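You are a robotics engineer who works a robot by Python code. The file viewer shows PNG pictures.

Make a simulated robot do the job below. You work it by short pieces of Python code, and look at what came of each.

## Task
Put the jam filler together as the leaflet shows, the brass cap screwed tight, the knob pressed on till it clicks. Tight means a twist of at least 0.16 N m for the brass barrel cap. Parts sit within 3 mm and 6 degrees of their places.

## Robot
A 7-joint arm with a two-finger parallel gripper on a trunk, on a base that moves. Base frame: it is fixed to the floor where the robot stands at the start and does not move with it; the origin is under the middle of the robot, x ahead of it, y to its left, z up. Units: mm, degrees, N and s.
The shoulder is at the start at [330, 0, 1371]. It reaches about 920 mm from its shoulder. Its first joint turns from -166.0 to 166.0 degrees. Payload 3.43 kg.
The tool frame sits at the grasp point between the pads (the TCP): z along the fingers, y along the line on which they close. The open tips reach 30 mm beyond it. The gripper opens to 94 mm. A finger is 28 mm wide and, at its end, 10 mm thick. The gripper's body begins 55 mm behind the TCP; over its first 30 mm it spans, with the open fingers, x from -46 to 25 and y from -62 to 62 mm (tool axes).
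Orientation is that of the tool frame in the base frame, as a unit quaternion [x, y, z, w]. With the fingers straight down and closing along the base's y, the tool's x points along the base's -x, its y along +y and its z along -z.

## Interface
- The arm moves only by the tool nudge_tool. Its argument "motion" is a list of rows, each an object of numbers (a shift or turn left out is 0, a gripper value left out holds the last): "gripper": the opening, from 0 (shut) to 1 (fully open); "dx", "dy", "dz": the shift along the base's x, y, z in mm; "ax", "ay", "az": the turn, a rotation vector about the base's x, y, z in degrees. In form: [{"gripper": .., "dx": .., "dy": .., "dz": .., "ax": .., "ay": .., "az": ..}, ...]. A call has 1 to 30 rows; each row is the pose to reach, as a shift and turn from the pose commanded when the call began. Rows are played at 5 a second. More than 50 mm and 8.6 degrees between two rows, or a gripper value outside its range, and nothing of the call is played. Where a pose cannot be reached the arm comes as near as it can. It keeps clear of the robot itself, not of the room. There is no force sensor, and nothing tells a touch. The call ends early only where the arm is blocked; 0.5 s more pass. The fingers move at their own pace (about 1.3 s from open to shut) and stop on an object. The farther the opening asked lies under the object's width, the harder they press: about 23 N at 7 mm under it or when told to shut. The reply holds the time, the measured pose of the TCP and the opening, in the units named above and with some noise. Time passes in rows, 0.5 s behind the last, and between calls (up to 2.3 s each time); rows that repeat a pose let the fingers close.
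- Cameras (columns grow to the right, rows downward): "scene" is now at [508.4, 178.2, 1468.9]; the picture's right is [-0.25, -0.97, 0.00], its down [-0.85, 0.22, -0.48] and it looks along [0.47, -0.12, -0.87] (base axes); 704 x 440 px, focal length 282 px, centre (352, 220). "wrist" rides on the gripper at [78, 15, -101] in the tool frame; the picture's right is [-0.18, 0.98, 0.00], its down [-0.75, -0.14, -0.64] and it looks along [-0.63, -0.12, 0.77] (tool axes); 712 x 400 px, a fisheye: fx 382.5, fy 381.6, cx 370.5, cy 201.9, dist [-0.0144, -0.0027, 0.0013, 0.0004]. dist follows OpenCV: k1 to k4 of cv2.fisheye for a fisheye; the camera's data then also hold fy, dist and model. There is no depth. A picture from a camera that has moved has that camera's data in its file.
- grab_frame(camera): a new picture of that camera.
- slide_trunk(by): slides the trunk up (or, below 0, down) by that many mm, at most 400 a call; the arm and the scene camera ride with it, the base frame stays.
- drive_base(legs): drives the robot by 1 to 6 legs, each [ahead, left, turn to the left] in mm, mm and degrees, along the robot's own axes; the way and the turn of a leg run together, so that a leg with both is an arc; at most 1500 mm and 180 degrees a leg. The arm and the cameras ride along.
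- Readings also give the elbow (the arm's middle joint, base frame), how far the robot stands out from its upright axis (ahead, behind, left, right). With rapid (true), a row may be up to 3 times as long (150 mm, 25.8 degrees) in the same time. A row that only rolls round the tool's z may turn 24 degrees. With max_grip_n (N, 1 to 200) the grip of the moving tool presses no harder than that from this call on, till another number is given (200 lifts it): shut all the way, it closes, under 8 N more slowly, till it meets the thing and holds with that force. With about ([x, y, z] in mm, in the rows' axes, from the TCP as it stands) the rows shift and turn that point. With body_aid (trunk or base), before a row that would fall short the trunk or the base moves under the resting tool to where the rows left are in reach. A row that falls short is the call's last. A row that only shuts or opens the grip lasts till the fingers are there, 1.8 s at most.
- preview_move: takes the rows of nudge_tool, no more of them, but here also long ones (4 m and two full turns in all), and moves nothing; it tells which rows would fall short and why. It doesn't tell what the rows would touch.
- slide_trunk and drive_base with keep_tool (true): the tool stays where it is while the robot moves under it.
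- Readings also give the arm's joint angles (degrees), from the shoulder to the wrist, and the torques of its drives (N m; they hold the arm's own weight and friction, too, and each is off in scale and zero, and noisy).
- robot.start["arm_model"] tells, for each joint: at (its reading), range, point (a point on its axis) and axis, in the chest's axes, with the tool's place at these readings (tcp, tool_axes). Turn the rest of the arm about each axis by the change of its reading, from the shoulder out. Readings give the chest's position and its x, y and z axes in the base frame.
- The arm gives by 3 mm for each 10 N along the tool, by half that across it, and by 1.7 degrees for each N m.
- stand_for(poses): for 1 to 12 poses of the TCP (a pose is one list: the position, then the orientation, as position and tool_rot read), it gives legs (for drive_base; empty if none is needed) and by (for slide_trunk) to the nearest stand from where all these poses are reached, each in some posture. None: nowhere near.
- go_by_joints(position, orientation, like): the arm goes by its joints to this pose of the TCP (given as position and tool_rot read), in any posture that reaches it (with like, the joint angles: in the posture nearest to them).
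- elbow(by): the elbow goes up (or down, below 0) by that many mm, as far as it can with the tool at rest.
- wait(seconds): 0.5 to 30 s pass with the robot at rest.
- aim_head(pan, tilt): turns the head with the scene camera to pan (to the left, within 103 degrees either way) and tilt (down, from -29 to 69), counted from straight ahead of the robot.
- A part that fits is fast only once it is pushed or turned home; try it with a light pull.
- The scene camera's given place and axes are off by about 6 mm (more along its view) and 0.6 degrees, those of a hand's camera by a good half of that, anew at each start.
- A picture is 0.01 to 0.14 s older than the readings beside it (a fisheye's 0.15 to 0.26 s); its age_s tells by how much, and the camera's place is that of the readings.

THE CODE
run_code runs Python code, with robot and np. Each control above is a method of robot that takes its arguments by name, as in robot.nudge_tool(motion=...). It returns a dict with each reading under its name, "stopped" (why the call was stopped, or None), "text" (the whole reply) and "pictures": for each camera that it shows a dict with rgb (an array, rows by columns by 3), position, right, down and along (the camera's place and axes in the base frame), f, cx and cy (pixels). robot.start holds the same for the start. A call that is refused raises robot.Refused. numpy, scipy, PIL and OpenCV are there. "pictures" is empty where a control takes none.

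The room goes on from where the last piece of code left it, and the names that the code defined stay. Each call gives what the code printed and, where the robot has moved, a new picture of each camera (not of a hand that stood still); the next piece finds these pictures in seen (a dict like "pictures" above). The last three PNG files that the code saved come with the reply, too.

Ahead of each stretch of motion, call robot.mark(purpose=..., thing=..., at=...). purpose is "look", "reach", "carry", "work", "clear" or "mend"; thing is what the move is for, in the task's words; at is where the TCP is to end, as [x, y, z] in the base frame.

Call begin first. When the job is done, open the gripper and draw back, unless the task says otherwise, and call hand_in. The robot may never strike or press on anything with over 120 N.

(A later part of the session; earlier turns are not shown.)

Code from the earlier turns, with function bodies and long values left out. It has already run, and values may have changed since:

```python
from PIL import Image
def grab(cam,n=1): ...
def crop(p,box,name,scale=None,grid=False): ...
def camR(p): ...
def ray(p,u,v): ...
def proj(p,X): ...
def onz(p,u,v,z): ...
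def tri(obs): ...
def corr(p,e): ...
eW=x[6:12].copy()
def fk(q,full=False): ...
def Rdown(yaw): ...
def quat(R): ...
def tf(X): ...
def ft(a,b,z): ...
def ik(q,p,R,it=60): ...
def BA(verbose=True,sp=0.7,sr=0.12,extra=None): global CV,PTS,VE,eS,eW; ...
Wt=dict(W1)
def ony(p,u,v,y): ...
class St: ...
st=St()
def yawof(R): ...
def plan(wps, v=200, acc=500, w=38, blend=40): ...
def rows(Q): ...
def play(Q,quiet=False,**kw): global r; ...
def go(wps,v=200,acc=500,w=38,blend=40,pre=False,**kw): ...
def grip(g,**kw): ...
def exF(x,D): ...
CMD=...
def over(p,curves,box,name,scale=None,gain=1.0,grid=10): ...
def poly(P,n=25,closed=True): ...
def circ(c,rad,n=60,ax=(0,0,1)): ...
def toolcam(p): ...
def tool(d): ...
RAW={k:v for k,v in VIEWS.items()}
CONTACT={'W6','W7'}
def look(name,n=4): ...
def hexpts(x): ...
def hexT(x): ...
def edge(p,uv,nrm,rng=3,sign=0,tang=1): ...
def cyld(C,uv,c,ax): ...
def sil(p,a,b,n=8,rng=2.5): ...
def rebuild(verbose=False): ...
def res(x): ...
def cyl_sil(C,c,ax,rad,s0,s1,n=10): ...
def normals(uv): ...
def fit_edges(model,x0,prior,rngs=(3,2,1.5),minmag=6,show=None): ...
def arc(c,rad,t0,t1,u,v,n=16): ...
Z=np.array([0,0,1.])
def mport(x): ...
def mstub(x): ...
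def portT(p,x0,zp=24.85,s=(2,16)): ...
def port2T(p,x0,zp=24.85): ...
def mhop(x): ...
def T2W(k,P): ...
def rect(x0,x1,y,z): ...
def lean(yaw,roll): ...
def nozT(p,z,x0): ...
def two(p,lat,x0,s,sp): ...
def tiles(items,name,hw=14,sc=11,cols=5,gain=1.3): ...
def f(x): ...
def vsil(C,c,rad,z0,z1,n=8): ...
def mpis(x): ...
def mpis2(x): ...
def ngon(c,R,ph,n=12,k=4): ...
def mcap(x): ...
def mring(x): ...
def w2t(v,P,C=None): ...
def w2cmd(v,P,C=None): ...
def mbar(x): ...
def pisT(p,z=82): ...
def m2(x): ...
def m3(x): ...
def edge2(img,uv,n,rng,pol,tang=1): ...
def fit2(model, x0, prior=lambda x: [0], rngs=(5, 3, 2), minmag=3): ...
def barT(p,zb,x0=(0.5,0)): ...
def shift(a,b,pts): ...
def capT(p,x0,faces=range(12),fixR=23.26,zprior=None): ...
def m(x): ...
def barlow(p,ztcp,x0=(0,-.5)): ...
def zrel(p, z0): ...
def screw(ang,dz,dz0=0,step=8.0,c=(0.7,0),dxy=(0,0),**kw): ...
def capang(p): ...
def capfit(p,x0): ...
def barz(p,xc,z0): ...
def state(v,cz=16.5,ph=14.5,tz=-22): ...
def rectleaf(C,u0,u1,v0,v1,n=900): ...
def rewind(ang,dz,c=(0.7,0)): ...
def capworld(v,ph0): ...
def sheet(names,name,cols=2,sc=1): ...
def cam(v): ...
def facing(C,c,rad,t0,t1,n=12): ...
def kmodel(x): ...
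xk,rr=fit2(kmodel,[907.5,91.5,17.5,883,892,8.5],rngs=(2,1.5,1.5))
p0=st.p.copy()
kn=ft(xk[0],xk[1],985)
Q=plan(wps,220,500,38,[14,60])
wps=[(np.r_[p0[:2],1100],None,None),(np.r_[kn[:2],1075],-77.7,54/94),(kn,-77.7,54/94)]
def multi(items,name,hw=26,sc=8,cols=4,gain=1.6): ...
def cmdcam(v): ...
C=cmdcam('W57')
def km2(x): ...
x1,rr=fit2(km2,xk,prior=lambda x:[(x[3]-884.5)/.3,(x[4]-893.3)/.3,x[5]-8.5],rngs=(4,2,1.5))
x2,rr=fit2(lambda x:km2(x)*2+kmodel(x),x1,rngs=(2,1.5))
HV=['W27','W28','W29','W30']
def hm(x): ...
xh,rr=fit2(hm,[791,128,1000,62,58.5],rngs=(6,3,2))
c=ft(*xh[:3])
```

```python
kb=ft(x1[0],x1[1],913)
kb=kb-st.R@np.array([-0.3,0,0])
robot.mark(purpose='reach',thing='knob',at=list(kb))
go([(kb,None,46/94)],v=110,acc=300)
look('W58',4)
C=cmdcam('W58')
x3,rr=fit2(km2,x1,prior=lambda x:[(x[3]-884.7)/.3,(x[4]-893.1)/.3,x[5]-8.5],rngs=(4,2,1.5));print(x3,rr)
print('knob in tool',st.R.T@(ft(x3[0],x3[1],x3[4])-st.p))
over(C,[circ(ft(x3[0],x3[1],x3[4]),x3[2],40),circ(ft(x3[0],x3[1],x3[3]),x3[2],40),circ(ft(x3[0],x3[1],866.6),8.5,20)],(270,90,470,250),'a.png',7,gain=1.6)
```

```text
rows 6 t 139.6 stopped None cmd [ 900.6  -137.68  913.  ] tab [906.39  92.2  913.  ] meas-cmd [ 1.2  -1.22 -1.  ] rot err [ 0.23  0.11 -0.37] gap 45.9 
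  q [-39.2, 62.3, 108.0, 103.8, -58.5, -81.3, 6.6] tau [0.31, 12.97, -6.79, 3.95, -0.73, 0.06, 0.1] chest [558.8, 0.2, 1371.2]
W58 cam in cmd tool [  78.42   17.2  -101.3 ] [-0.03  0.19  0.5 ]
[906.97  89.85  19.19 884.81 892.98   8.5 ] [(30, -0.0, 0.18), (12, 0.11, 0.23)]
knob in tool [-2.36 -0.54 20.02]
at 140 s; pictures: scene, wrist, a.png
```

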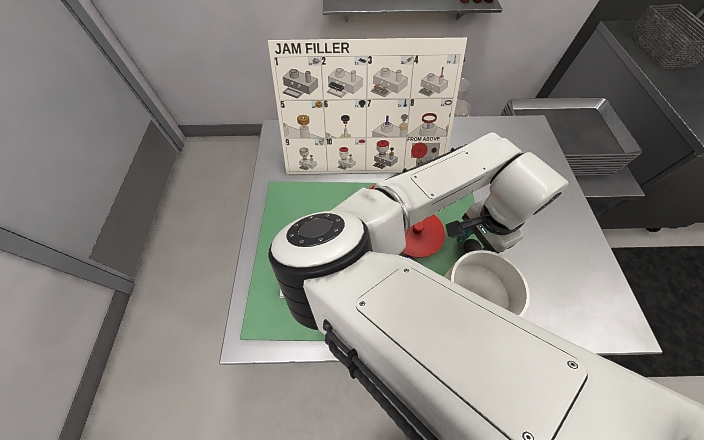

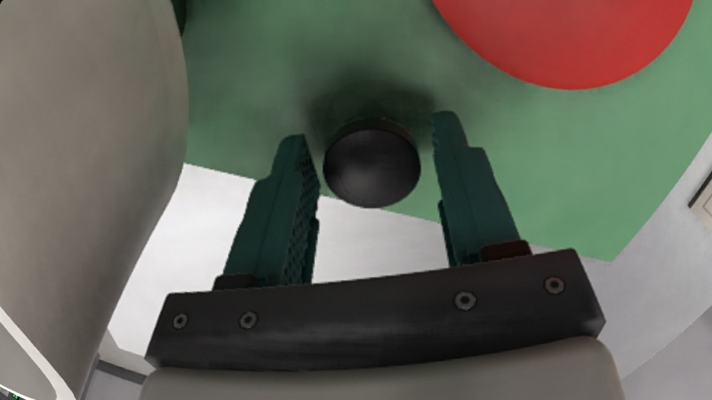

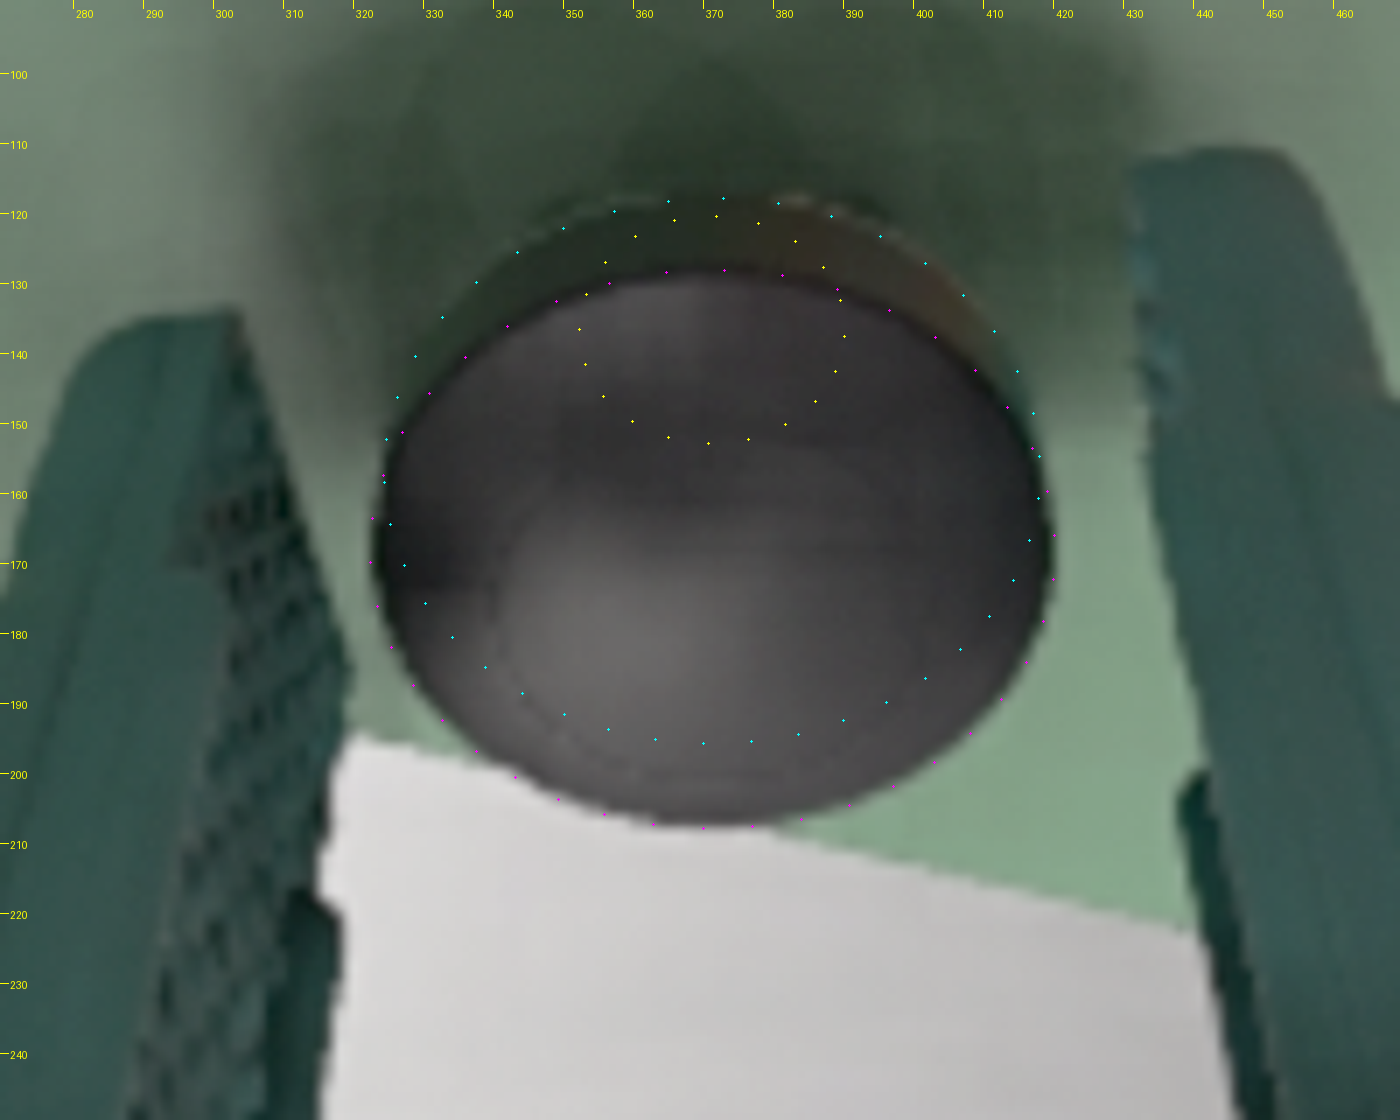

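```python
def km3(C,x,full=True):
    a,b,R_,z0,z1=x[:5];c0=ft(a,b,z0);c1=ft(a,b,z1)
    o=[(C,facing(C,c1,R_,80,280,30),c1,1,[0,1,0]),(C,facing(C,c0,R_,-55,55,14),c0,1,[0,1,0])]
    if full:o.append((C,facing(C,c1,R_,-50,50,14),c1,-1,[1,0,1]))
    return o
x4,rr=fit2(lambda x:km3(cmdcam('W57'),x)+km3(cmdcam('W58'),x),[906.3,93,18.5,888,896.5],rngs=(3,2,1.5));print(x4,rr)
print('knob in tool',st.R.T@(ft(x4[0],x4[1],x4[4])-st.p))
x5,rr=fit2(lambda x:km3(cam('W57'),x)+km3(cam('W58'),x),[906.3,93,18.5,888,896.5],rngs=(3,2,1.5));print(x5,rr)
print('knob in tool',w2t('W58',ft(x5[0],x5[1],x5[4]),cam('W58')))
grip(0)
look('W59',6)
crop(RAW['W59'],(270,90,470,250),'a.png',7,grid=10)
```

```text
[905.54  94.84  17.81 891.91 900.77] [(30, -0.11, 0.4), (14, -0.5, 0.31), (14, 0.2, 0.25), (30, 0.1, 0.41), (12, 0.28, 0.26), (14, 0.24, 0.36)]
knob in tool [ 2.73  0.44 12.23]
[906.33  93.25  18.17 888.72 897.89] [(30, -0.1, 0.35), (14, -0.4, 0.27), (14, 0.31, 0.23), (30, 0.0, 0.46), (12, 0.19, 0.27), (14, 0.1, 0.29)]
knob in tool [ 0.83  0.   14.95]
rows 1 t 140.7 stopped None cmd [ 900.6  -137.68  913.  ] tab [906.39  92.2  913.  ] meas-cmd [ 0.9  -1.12 -0.7 ] rot err [ 0.13  0.34 -0.37] gap 36.9 
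  q [-39.2, 62.3, 108.0, 103.8, -58.6, -81.3, 6.6] tau [-0.95, 13.94, -5.87, 3.69, -0.62, -0.09, 0.17] chest [558.7, 0.2, 1371.2]
W59 cam in cmd tool [  78.63   17.14 -101.7 ] [0.03 0.19 0.52]
at 141 s; pictures: scene, wrist, a.png
```

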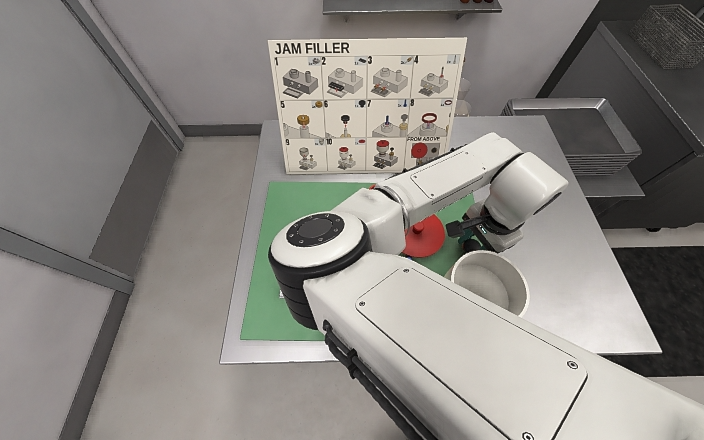

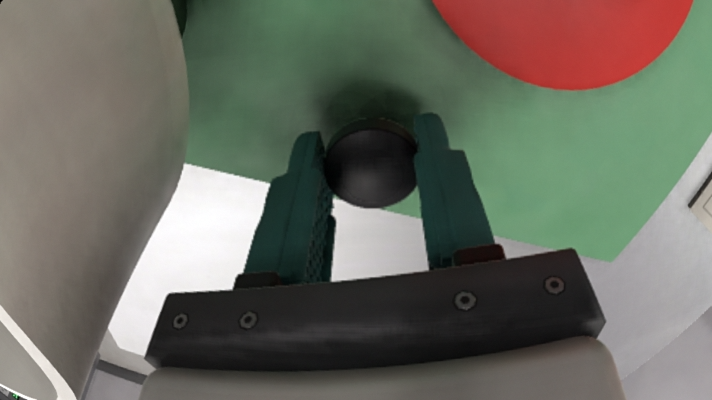

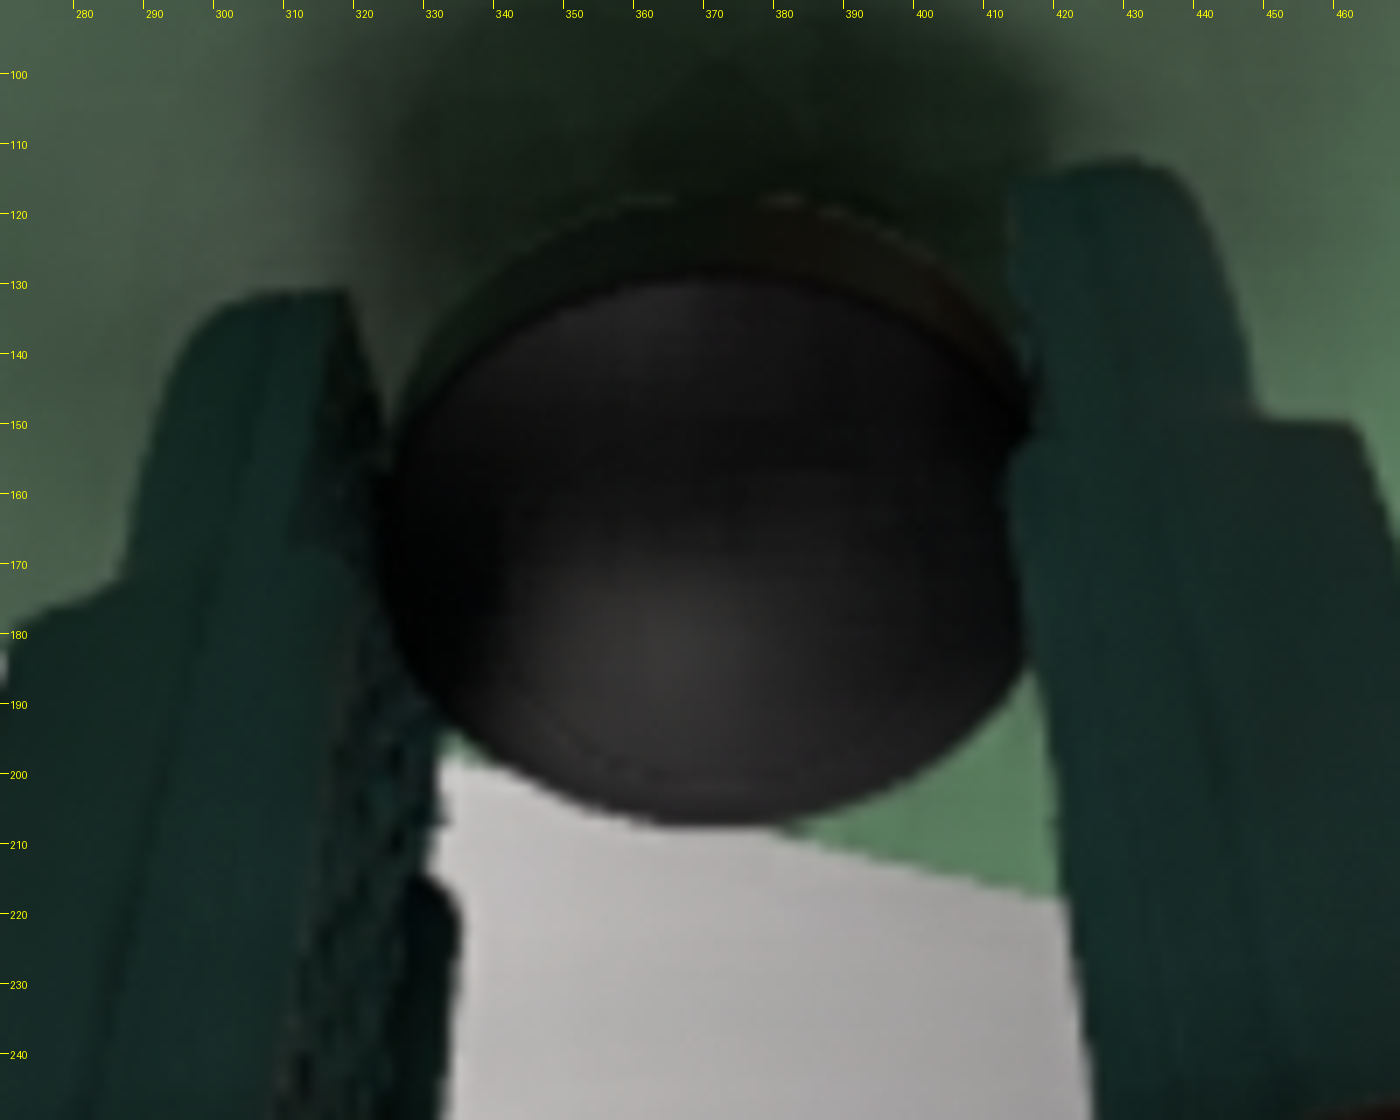

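```python
T56=toolcam(RAW['W56'])
def tfacing(c,rad,t0,t1,n=12):
    d=T56['position']-np.array(c);d[2]=0;d/=np.linalg.norm(d);return arc(c,rad,t0,t1,d,np.cross(Z,d),n)
def rodm(x):
    x0,y0,zs,zt,Rr,Rt=x
    cs=np.array([x0,y0,zs]);ct=np.array([x0,y0,zt])
    o=[(T56,P,cs,1,[0,1,0]) for P in cyl_sil(T56,[x0,y0,0],Z,Rr,zs+1,zs+5,6)]
    o+=[(T56,P,cs,1,[0,1,0]) for P in cyl_sil(T56,[x0,y0,0],Z,Rt,zt+.5,zt+5,6)]
    o.append((T56,tfacing(cs,Rr,-70,70),cs,-1,[.3,.3,.4]))
    o.append((T56,tfacing(ct,Rt,100,260),ct,1,[0,1,0]))
    return o
xr,rr=fit2(rodm,[0,0,-18,-28.5,5.9,3.9],prior=lambda x:[(x[2]+18.3)/.3],rngs=(4,2,1.5));print(xr,rr)
over(T56,[circ([xr[0],xr[1],xr[2]],xr[4],30),circ([xr[0],xr[1],xr[3]],xr[5],30),circ([xr[0],xr[1],15.3],6.4,30)],(330,150,410,285),'a.png',8,gain=1.4)
rod=CMD['W56'][0]+CMD['W56'][1]@np.array([xr[0],xr[1],xr[3]]);print('rod tip',rod,tf(rod))
KX=np.array([-1.45,-0.1,45.7])
tgt=rod-st.R@KX;tgt[2]=1040.7+45.7+7;print(tgt)
robot.mark(purpose='carry',thing='knob',at=[tgt[0],tgt[1],1075])
p0=st.p.copy()
wps=[(np.r_[p0[:2],1085],None,None),(np.r_[tgt[:2],1118],None,None),(tgt,None,None)]
Q=plan(wps,200,450,38,[45,20]);print(np.array([np.r_[tf(st.p+q[:3]),q[5:]] for q in Q]).round(1))
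play(Q)
look('W60',6)
crop(RAW['W60'],(290,50,450,220),'b.png',7,grid=10)
```

```text
[ -0.86  -0.94 -18.3  -27.77   6.05   4.05] [(6, 0.08, 0.04), (6, -0.49, 0.6), (6, -0.1, 0.11), (6, 0.23, 0.14), (7, 0.07, 0.49), (6, -0.14, 0.81)]
rod tip [ 855.76  142.1  1039.07] [ 792.93  351.84 1039.07]
[ 855.55  143.54 1093.4 ]
[[ 906.4   92.2  921.7    0.     0. ]
 [ 906.4   92.2  947.8    0.     0. ]
 [ 906.4   92.2  986.6    0.     0. ]
 [ 906.4   92.2 1025.9    0.     0. ]
 [ 904.6   96.4 1064.7    0.     0. ]
 [ 892.7  123.6 1088.3    0.     0. ]
 [ 877.1  159.3 1093.5    0.     0. ]
 [ 861.4  195.1 1098.     0.     0. ]
 [ 845.8  231.  1102.5    0.     0. ]
 [ 830.1  266.8 1107.1    0.     0. ]
 [ 814.5  302.6 1111.6    0.     0. ]
 [ 799.   337.9 1116.     0.     0. ]
 [ 792.4  353.2 1102.1    0.     0. ]
 [ 792.4  353.2 1093.4    0.     0. ]]
rows 14 t 144.0 stopped None cmd [ 855.55  143.54 1093.4 ] tab [ 792.36  353.18 1093.4 ] meas-cmd [ 1.25  0.46 -0.7 ] rot err [ 0.23  0.11 -0.28] gap 36.9 
  q [-87.5, 80.1, 96.3, 124.0, -78.2, -90.5, 41.1] tau [-0.33, 14.65, -7.08, 2.07, -0.8, 0.14, 0.06] chest [557.9, 0.6, 1371.3]
W60 cam in cmd tool [  77.87   16.82 -102.3 ] [0.05 0.13 0.55]
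at 144 s; pictures: scene, wrist, a.png, b.png
```

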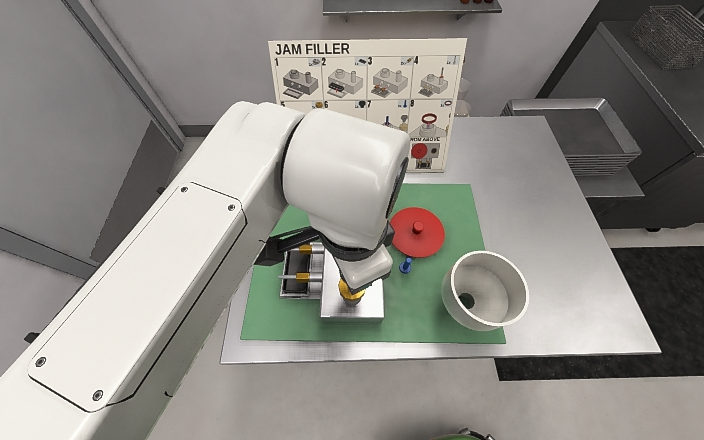

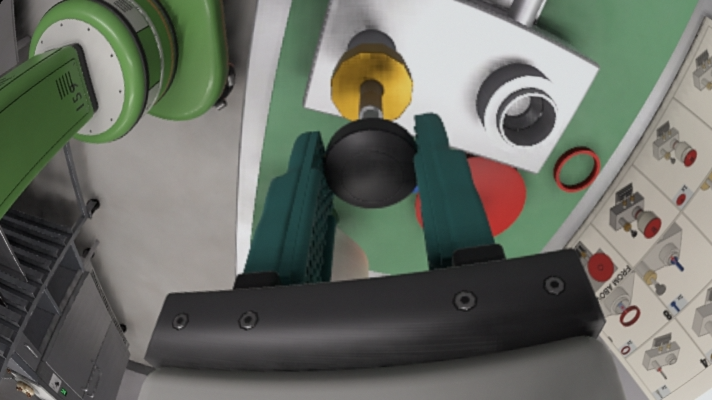

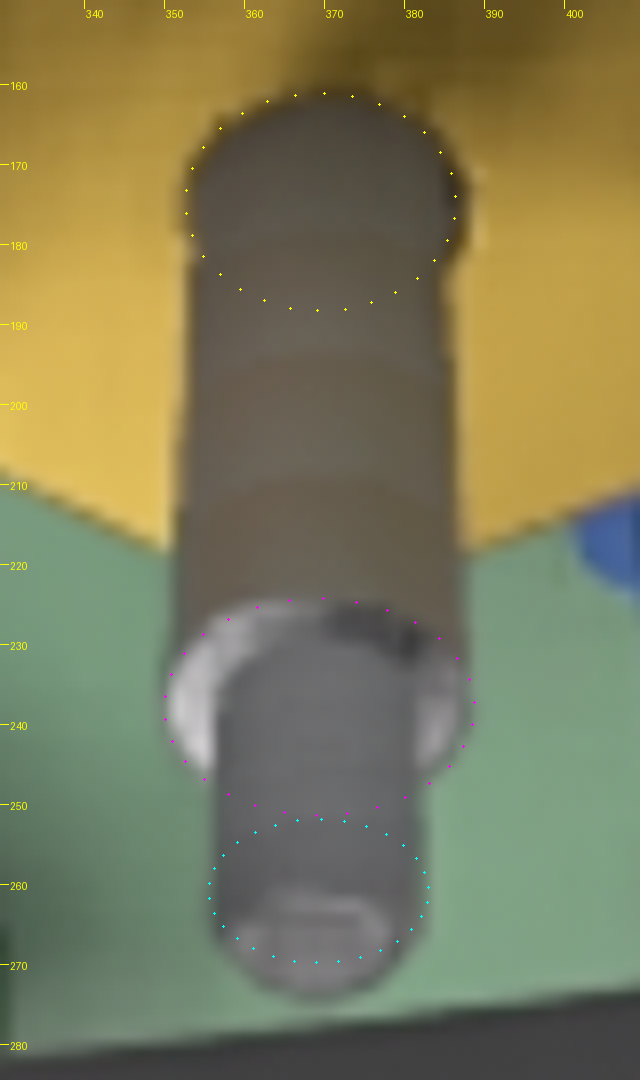

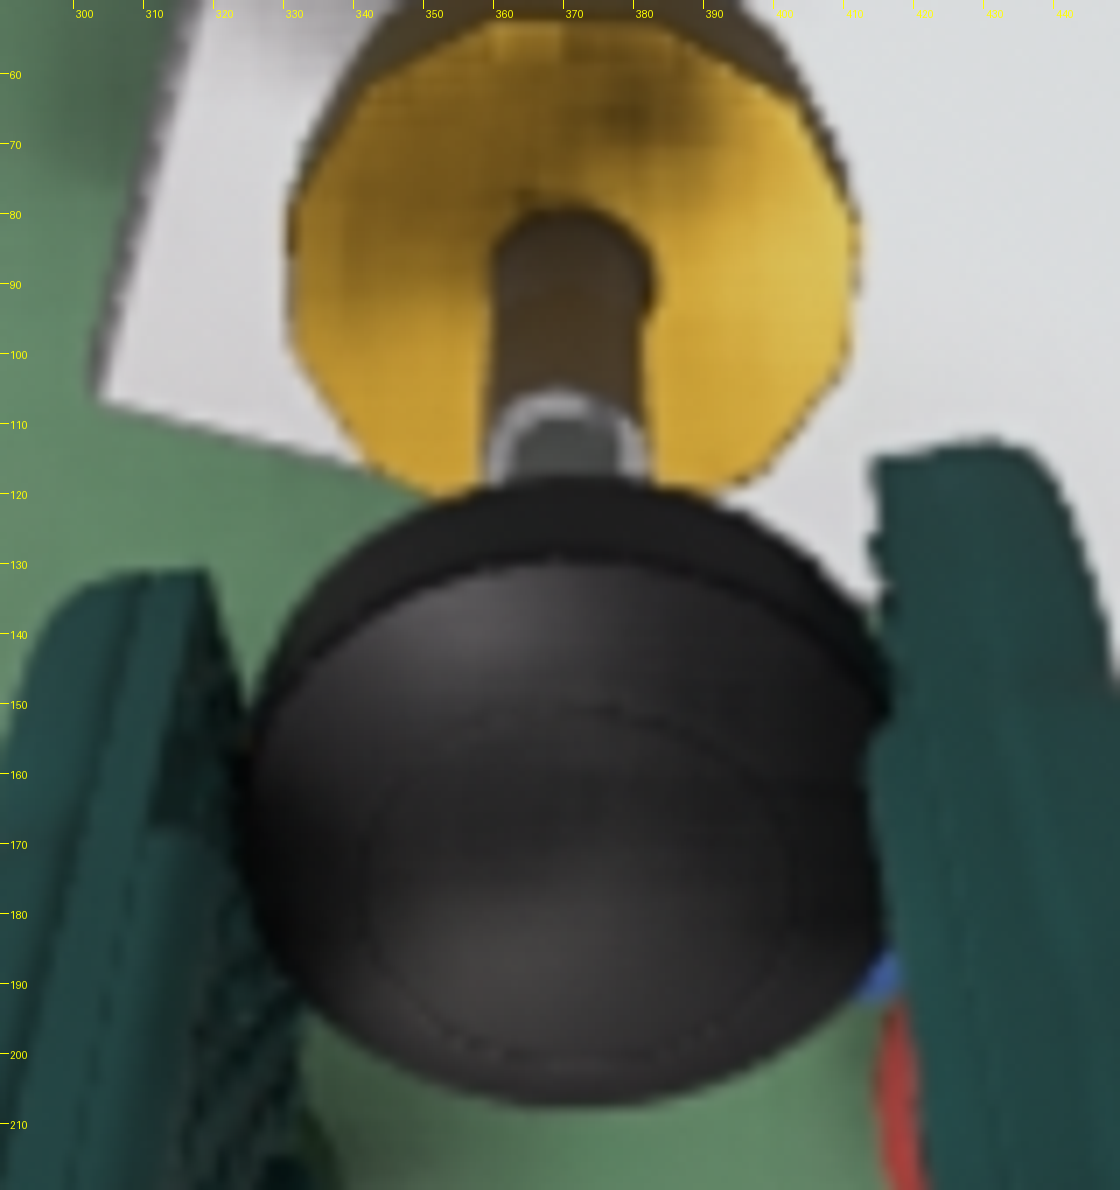

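```python
T60=toolcam(RAW['W60'])
def tf_(T,c,rad,t0,t1,n=12):
    d=T['position']-np.array(c);d[2]=0;d/=np.linalg.norm(d);return arc(c,rad,t0,t1,d,np.cross(Z,d),n)
def knobT(T):
    def m(x):
        x0,y0,R_,z0,z1=x;c0=np.array([x0,y0,z0]);c1=np.array([x0,y0,z1])
        return [(T,tf_(T,c1,R_,110,250,24),c1,1,[.2,.6,.2]),(T,tf_(T,c0,R_,-60,-20,10),c0,1),(T,tf_(T,c0,R_,20,60,10),c0,1),(T,tf_(T,c0,R_,-12,12,6),c0,1),(T,tf_(T,c1,R_,-40,40,14),c1,-1)]
    return m
for Rk in (18.5,19.,19.2):
    xq,rr=fit2(knobT(T60),[-1.5,0,Rk,27.5,19],prior=lambda x:[(x[2]-Rk)/.01],rngs=(3,2,1.5));print(xq,rr)
def rod2(T):
    def m(x):
        x0,y0,zs,Rr,dx,dy=x;cs=np.array([x0,y0,zs]);ax=np.array([dx,dy,33.3]);ax/=np.linalg.norm(ax)
        o=[(T,P,cs,1,[1,0,0]) for P in cyl_sil(T,cs,ax,Rr,3,20,10)]
        o.append((T,tf_(T,cs,Rr,-80,80),cs,-1,[0,0,1]))
        return o
    return m
xr2,rr=fit2(rod2(T60),[-1.5,0,63.5,6,0,0],prior=lambda x:[(x[2]-63.5)/.3,x[4]/.4,x[5]/.4],rngs=(3,2,1.5));print(xr2,rr)
# cap 12-gon in both views for the height
xq,rr=fit2(knobT(T60),[-1.5,0,19,27.5,19],prior=lambda x:[(x[2]-19)/.01],rngs=(3,2,1.5))
over(T60,[circ(xr2[:3],xr2[3],30),circ([xq[0],xq[1],xq[3]],19,60),circ([xq[0],xq[1],xq[4]],19,60),circ([xq[0],xq[1],45.7],8.7,30),circ([xr2[0]+xr2[4],xr2[1]+xr2[5],xr2[2]+33.3],6,30)],(320,70,425,215),'a.png',8,gain=1.6)
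```

```text
[-1.11 -0.09 18.5  27.63 17.49] [(24, 0.06, 0.24), (10, -0.11, 0.26), (10, -0.15, 0.32), (6, 0.19, 0.18), (14, 0.11, 0.17)]
[-3.39 -0.5  19.   31.16 20.74] [(24, 0.06, 0.24), (10, -0.15, 0.25), (10, -0.14, 0.33), (6, 0.15, 0.17), (14, 0.11, 0.16)]
[-4.3  -0.67 19.2  32.56 22.03] [(24, 0.04, 0.23), (10, -0.1, 0.26), (10, -0.17, 0.31), (6, 0.18, 0.16), (14, 0.1, 0.16)]
[-0.61 -0.72 63.5   5.86 -0.06  0.09] [(10, 0.07, 0.44), (10, -0.23, 0.33), (12, 0.1, 0.45)]
at 144 s; pictures: a.png
```

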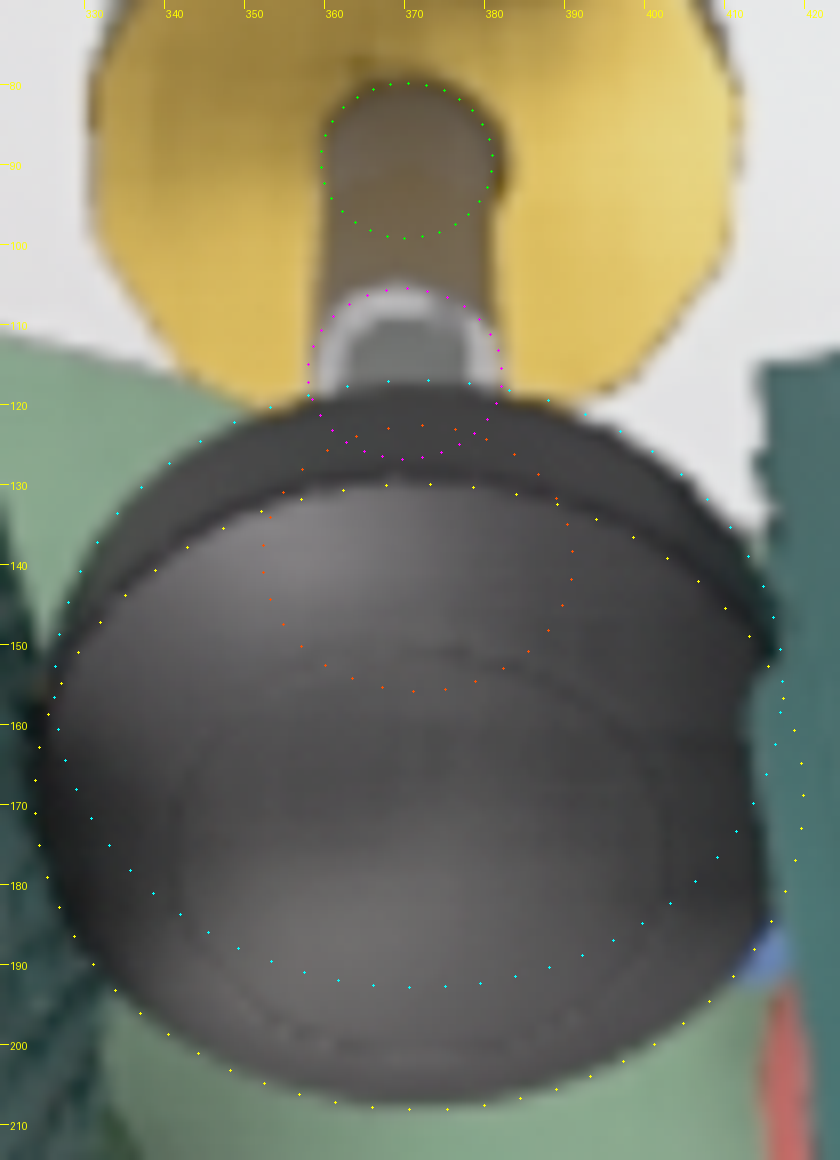

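```python
SV=['W1','W2','W27','W28','W29','W30','W47','W52']
CS={v:cam(v) for v in SV}
hc=ft(790.7,129,1000)
def vis(C,P):
    # drop points hidden by the hopper
    o=[]
    for p in P:
        t=np.linspace(0,.6,40)[:,None];L=p+(C['position']-p)*t
        rr_=np.linalg.norm(L[:,:2]-hc[:2],axis=1);o.append(not((rr_<67)&(L[:,2]<1004)&(L[:,2]>935)).any())
    return np.array(o)
off0={v:np.zeros(2) for v in SV};off0['W47']=np.array([-10.,-2]);off0['W52']=np.array([-2.,-2])
# rough per-view offsets from the picture centroid of the stem foot
def shape_model(x,masks=None):
    R_,z0,z1,rs,eb=x[:5];out=[]
    for i,v in enumerate(SV):
        C=CS[v];a,b=906.5+x[5+2*i],92.4+x[6+2*i];c0=ft(a,b,z0);c1=ft(a,b,z1);cb=ft(a,b,866.6)
        e=eb*np.linalg.norm(C['position']-c1)/382
        its=[(C,facing(C,c1,R_-e,-60,60,14),c1,-1,[.5,0,.5])]
        its+=[(C,facing(C,c0,R_+e,s*42,s*85,7),c0,1,[0,1,0]) for s in(1,-1)]
        its+=[(C,facing(C,c1,R_+e,s*95,s*125,6),c1,1,[0,1,0]) for s in(1,-1)]
        its+=[(C,facing(C,cb,rs+e,-80,80,12),cb,1,[0,1,0])]
        out+=its
    if masks is None: return out
    return [(it[0],it[1][m])+it[2:] for it,m in zip(out,masks) if m.sum()>=3]
x0=np.r_[18.7,885,894,8.7,0,np.zeros(2*len(SV))]
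for v,(u,w) in {'W47':(62.5,120.5),'W52':(117.5,204)}.items():
    P=tf(onz(CS[v],u,w,866.6));i=SV.index(v);x0[5+2*i:7+2*i]=P[:2]-[906.5,92.4];print(v,P)
masks=[vis(it[0],it[1]) for it in shape_model(np.r_[x0[:5],x0[5:]*0])]
for ebp in (-.3,0,.3):
    xs,rr=fit2(lambda x:shape_model(x,masks),x0,prior=lambda x:np.r_[(x[4]-ebp)/.01,(x[0]-18.8)/.3],rngs=(2.5,2,1.5,1.5));print(xs[:5],xs[5:].round(1))
R_,z0,z1,rs,eb=xs[:5]
multi([(CS[v],[circ(ft(906.5+xs[5+2*i],92.4+xs[6+2*i],z),q,36) for z,q in((z1,R_),(z0,R_),(866.6,rs))],ft(906.5+xs[5+2*i],92.4+xs[6+2*i],882)) for i,v in enumerate(SV)],'a.png',sc=7)
```

```text
W47 [896.06  87.6  866.6 ]
W52 [904.14  88.68 866.6 ]
[ 18.56 884.19 894.32   8.85  -0.29] [  1.3  -0.6   1.2  -0.7  -1.3   1.8  -1.9   1.4  -0.3   0.4  -0.7  -0.6 -11.3  -4.6  -2.6  -2.5]
[ 18.39 884.73 893.96   8.39   0.  ] [  1.3  -0.4   1.1  -0.6  -1.4   1.9  -1.9   1.5  -0.3   0.5  -0.7  -0.5 -11.3  -4.5  -2.6  -2.4]
[ 18.19 885.23 893.57   7.93   0.3 ] [  1.2  -0.3   1.1  -0.4  -1.5   2.1  -2.    1.7  -0.3   0.7  -0.7  -0.3 -11.2  -4.4  -2.5  -2.3]
at 144 s; pictures: a.png
```

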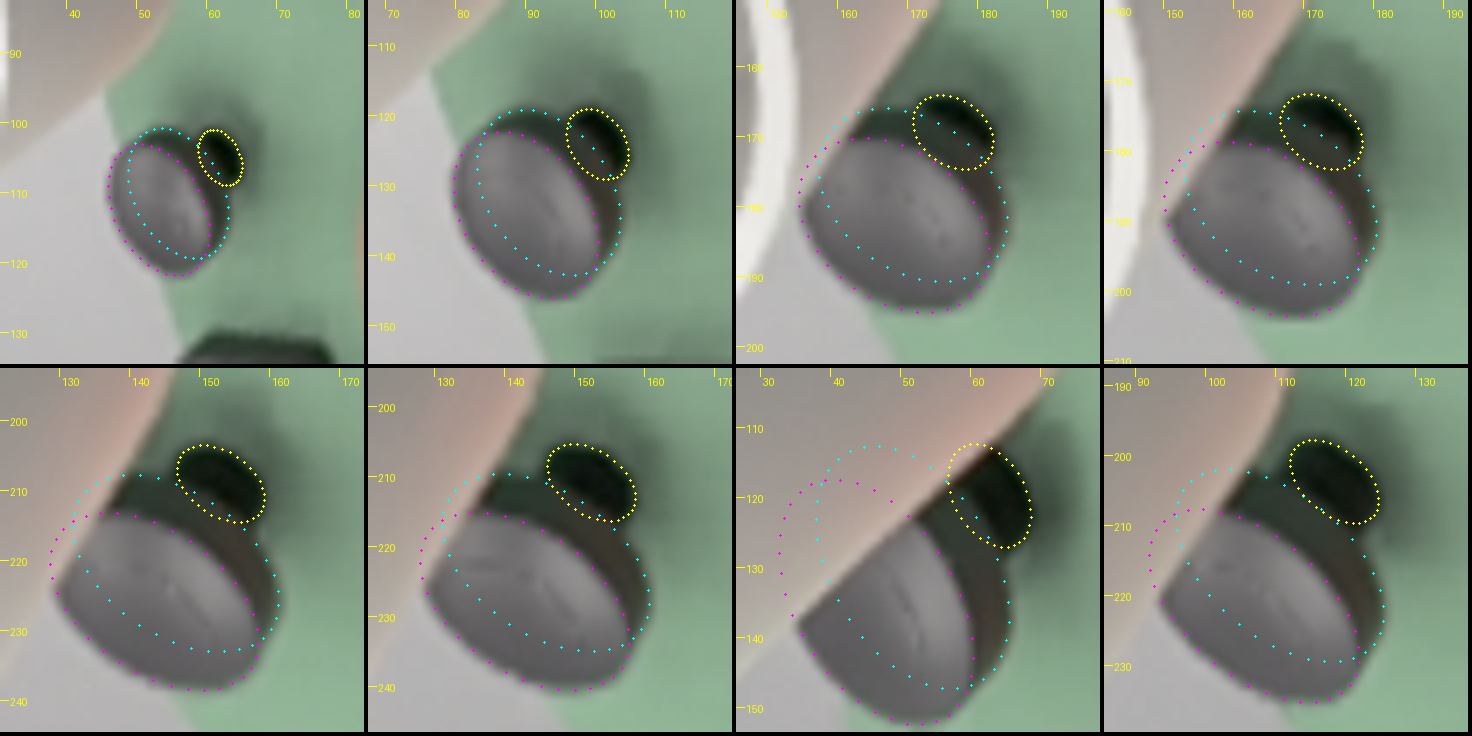

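```python
d=st.R@np.array([0.9,-0.55,0])
robot.mark(purpose='work',thing='knob',at=list(st.p+d+[0,0,-18]))
play([[d[0],d[1],-1.5,0,0,0,0],[d[0],d[1],-4,0,0,0,0],[d[0],d[1],-6,0,0,0,0],[d[0],d[1],-8,0,0,0,0],[d[0],d[1],-10,0,0,0,0]])
look('W61',6);CONTACT.add('W61') if isinstance(CONTACT,set) else CONTACT.append('W61')
def capT(T):
    def m(x):
        c=np.array(x[:3]);E=ngon(c,x[3],x[4]);o=[]
        for P in E:
            mid=P.mean(0)-c;ang=np.degrees(np.arctan2(mid[1],mid[0]))-10.5
            if abs(ang)<65:o.append((T,P,c,-1,[1,0,0]))
            elif 75<abs(ang)<110:o.append((T,P,c,1,[-.5,0,1]))
        return o
    return m
xc0,rr=fit2(capT(T60),[-.5,0,96.7,23.6,-3],prior=lambda x:[(x[2]-96.7)/.1],rngs=(3,2,1.5));print(xc0,rr)
T61=toolcam(RAW['W61'])
xc1,rr=fit2(capT(T61),xc0+[-.9,.5,-10,0,0],prior=lambda x:[(x[3]-xc0[3])/.01],rngs=(3,2,1.5));print(xc1,rr)
xq1,rr=fit2(knobT(T61),[-1.5,0,18.6,28,18],prior=lambda x:[(x[2]-18.6)/.01],rngs=(3,2,1.5));print(xq1)
xq0,rr=fit2(knobT(T60),[-1.5,0,18.6,28,18],prior=lambda x:[(x[2]-18.6)/.01],rngs=(3,2,1.5));print(xq0)
over(T61,[np.vstack(ngon(xc1[:3],xc1[3],xc1[4])),circ([xq1[0],xq1[1],xq1[3]],18.6,60),circ([xq1[0],xq1[1],xq1[4]],18.6,60)],(310,50,435,215),'a.png',7,gain=1.4)
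```

```text
rows 5 t 145.2 stopped None cmd [ 854.82  144.3  1083.4 ] tab [ 791.47  353.73 1083.4 ] meas-cmd [0.08 0.   0.4 ] rot err [ 0.23  0.11 -0.28] gap 36.9 
  q [-88.0, 79.3, 97.5, 123.9, -76.9, -89.9, 41.5] tau [-0.92, 14.28, -6.46, 2.2, -0.71, -0.03, 0.1] chest [557.9, 0.5, 1371.3]
W61 cam in cmd tool [  79.19   15.6  -101.2 ] [-0.04  0.03  0.49]
Traceback (most recent call last):
  File "code96", line 15, in <module>
    xc0,rr=fit2(capT(T60),[-.5,0,96.7,23.6,-3],prior=lambda x:[(x[2]-96.7)/.1],rngs=(3,2,1.5));print(xc0,rr)
           ~~~~^^^^^^^^^^^^^^^^^^^^^^^^^^^^^^^^^^^^^^^^^^^^^^^^^^^^^^^^^^^^^^^^^^^^^^^^^^^^^^^
  File "code61", line 20, in fit2
    s=least_squares(res,x,loss='soft_l1',f_scale=1.);x=s.x
ValueError: could not broadcast input array from shape (25,) into shape (29,)
at 145 s; pictures: scene, wrist
```

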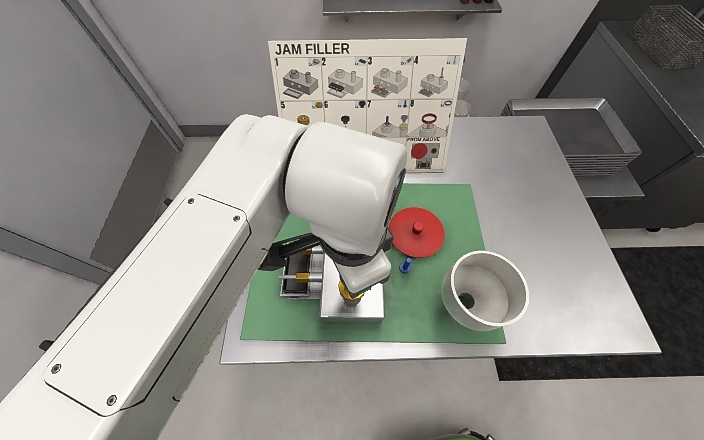

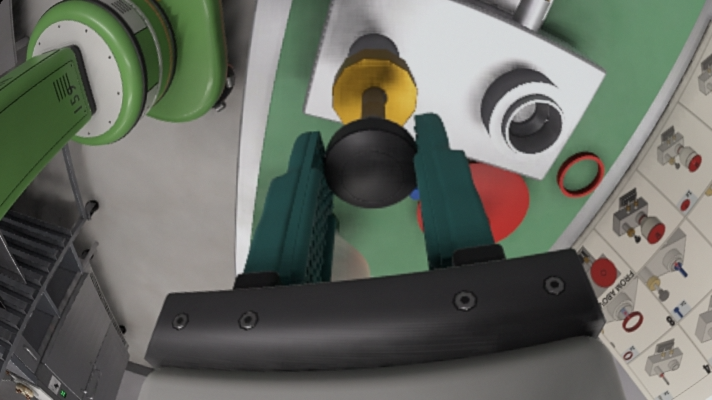

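```python
def capT(T):
    def m(x):
        c=np.array(x[:3]);E=ngon(c,x[3],x[4]);o=[]
        for k in (-2,-1,0,1,2): o.append((T,E[k],c,-1,[1,0,0]))
        for k in (-3,3): o.append((T,E[k],c,1,[-.5,0,1]))
        return o
    return m
xc0,rr=fit2(capT(T60),[-.5,0,96.7,23.6,-3],prior=lambda x:[(x[2]-96.7)/.1],rngs=(3,2,1.5));print(xc0,rr)
T61=toolcam(RAW['W61'])
xc1,rr=fit2(capT(T61),xc0+[-.9,.5,-10,0,0],prior=lambda x:[(x[3]-xc0[3])/.01],rngs=(3,2,1.5));print(xc1,rr)
xq1,rr=fit2(knobT(T61),[-1.5,0,18.6,28,18],prior=lambda x:[(x[2]-18.6)/.01],rngs=(3,2,1.5));print(xq1)
xq0,rr=fit2(knobT(T60),[-1.5,0,18.6,28,18],prior=lambda x:[(x[2]-18.6)/.01],rngs=(3,2,1.5));print(xq0)
over(T61,[np.vstack(ngon(xc1[:3],xc1[3],xc1[4])),circ([xq1[0],xq1[1],xq1[3]],18.6,60),circ([xq1[0],xq1[1],xq1[4]],18.6,60)],(310,50,435,215),'a.png',7,gain=1.4)
```

```text
[-1.37 -0.31 96.7  23.51 -2.18] [(4, 0.61, 0.25), (4, -0.38, 0.12), (4, -0.16, 0.12), (4, 0.11, 0.1), (4, 0.21, 0.28), (4, -0.11, 0.05), (4, -0.31, 0.26)]
[-2.18  1.07 86.99 23.51 -1.64] [(4, 0.64, 0.35), (4, -0.44, 0.12), (4, -0.12, 0.25), (4, 0.02, 0.09), (4, 0.28, 0.13), (4, -0.13, 0.04), (4, -0.21, 0.2)]
[-1.59 -0.19 18.6  28.4  18.17]
[-1.57 -0.18 18.6  28.35 18.14]
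at 145 s; pictures: a.png
```

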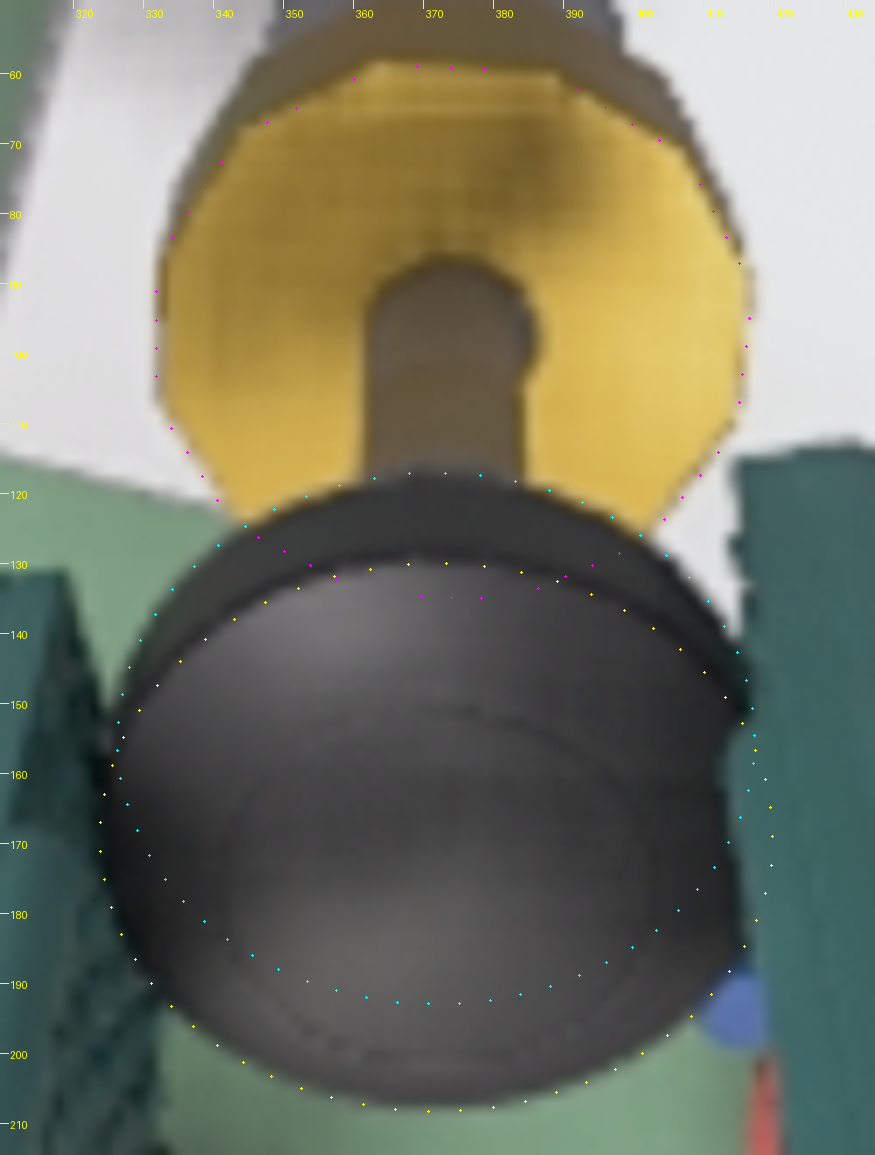

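```python
d=st.R@np.array([0,0.4,0])
play([[d[0],d[1],-z,0,0,0,0] for z in (2,4,6,8,10,11)])
def kstate(n,zg):
    look(n,6);CONTACT.add(n) if isinstance(CONTACT,set) else CONTACT.append(n)
    T=toolcam(RAW[n])
    xc,rr=fit2(capT(T),[-2,.7,zg,23.51,-2],prior=lambda x:[(x[3]-23.51)/.01],rngs=(5,3,2,1.5))
    xq,rr=fit2(knobT(T),[-1.5,0,18.6,28,18],prior=lambda x:[(x[2]-18.6)/.01],rngs=(5,3,2,1.5))
    print('cap',xc,'knob',xq,'knob foot above cap top',xc[2]-(xq[4]+27.55),'(shoulder at 33.3)')
    over(T,[np.vstack(ngon(xc[:3],xc[3],xc[4])),circ([xq[0],xq[1],xq[3]],18.6,60),circ([xq[0],xq[1],xq[4]],18.6,60)],(310,50,435,225),'a.png',6,gain=1.4)
    return xc,xq
xc,xq=kstate('W62',79)
```

```text
rows 6 t 146.6 stopped None cmd [ 855.22  144.38 1072.4 ] tab [ 791.82  353.91 1072.4 ] meas-cmd [-0.12  1.02  2.6 ] rot err [ 0.16  0.02 -0.28] gap 36.9 
  q [-88.0, 78.6, 98.4, 123.3, -75.8, -89.4, 41.8] tau [0.32, 12.21, -3.3, 1.01, -0.15, -0.17, 0.09] chest [557.7, 0.5, 1371.5]
W62 cam in cmd tool [  78.33   16.35 -104.3 ] [-0.01 -0.03  0.35]
cap [-2.44  0.43 78.87 23.51 -1.87] knob [-1.63 -0.22 18.6  28.4  18.26] knob foot above cap top 33.06318211618048 (shoulder at 33.3)
at 147 s; pictures: scene, wrist, a.png
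```

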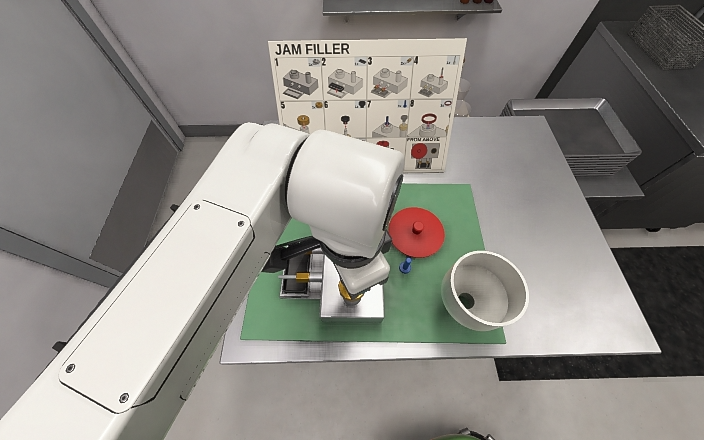

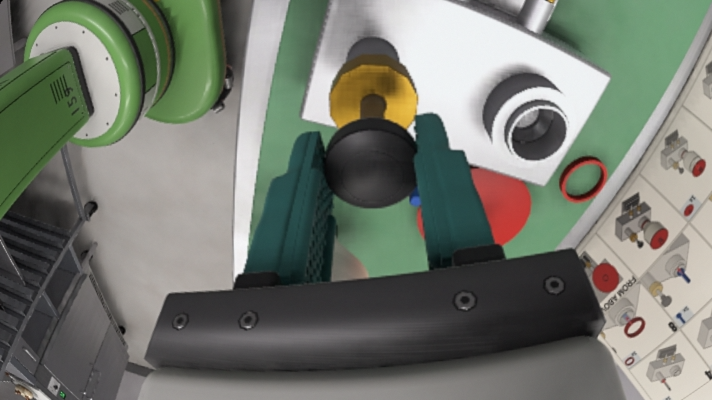

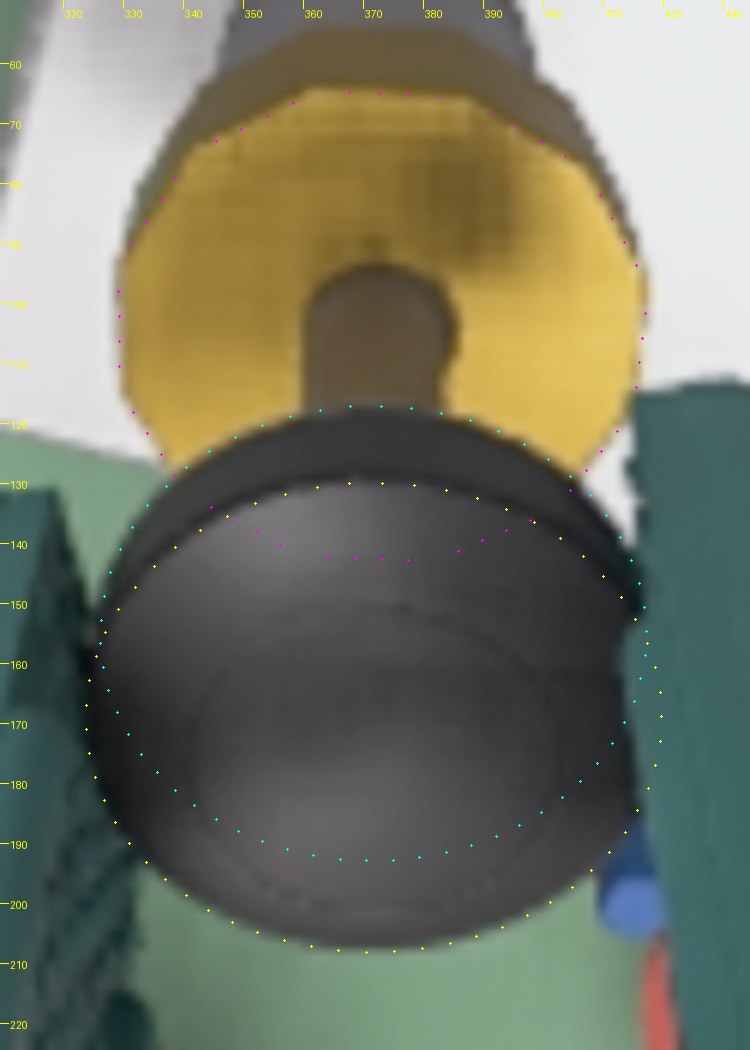

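```python
play([[0,0,-z,0,0,0,0] for z in (1.5,3,4.5)])
xc,xq=kstate('W63',78.5)
```

```text
rows 3 t 147.5 stopped None cmd [ 855.22  144.38 1067.9 ] tab [ 791.82  353.91 1067.9 ] meas-cmd [0.08 0.62 7.5 ] rot err [ 0.02 -0.16 -0.37] gap 36.9 
  q [-88.1, 78.5, 98.5, 123.5, -75.6, -89.3, 41.7] tau [-1.06, 10.82, -0.2, 0.89, 0.22, -0.18, 0.16] chest [557.4, 0.4, 1371.6]
W63 cam in cmd tool [  78.52   14.55 -107.7 ] [-0.31  0.01  0.37]
cap [-2.    0.63 78.74 23.51 -2.32] knob [-1.68 -0.22 18.6  28.48 18.31] knob foot above cap top 32.875258231672426 (shoulder at 33.3)
at 147 s; pictures: scene, wrist, a.png
```

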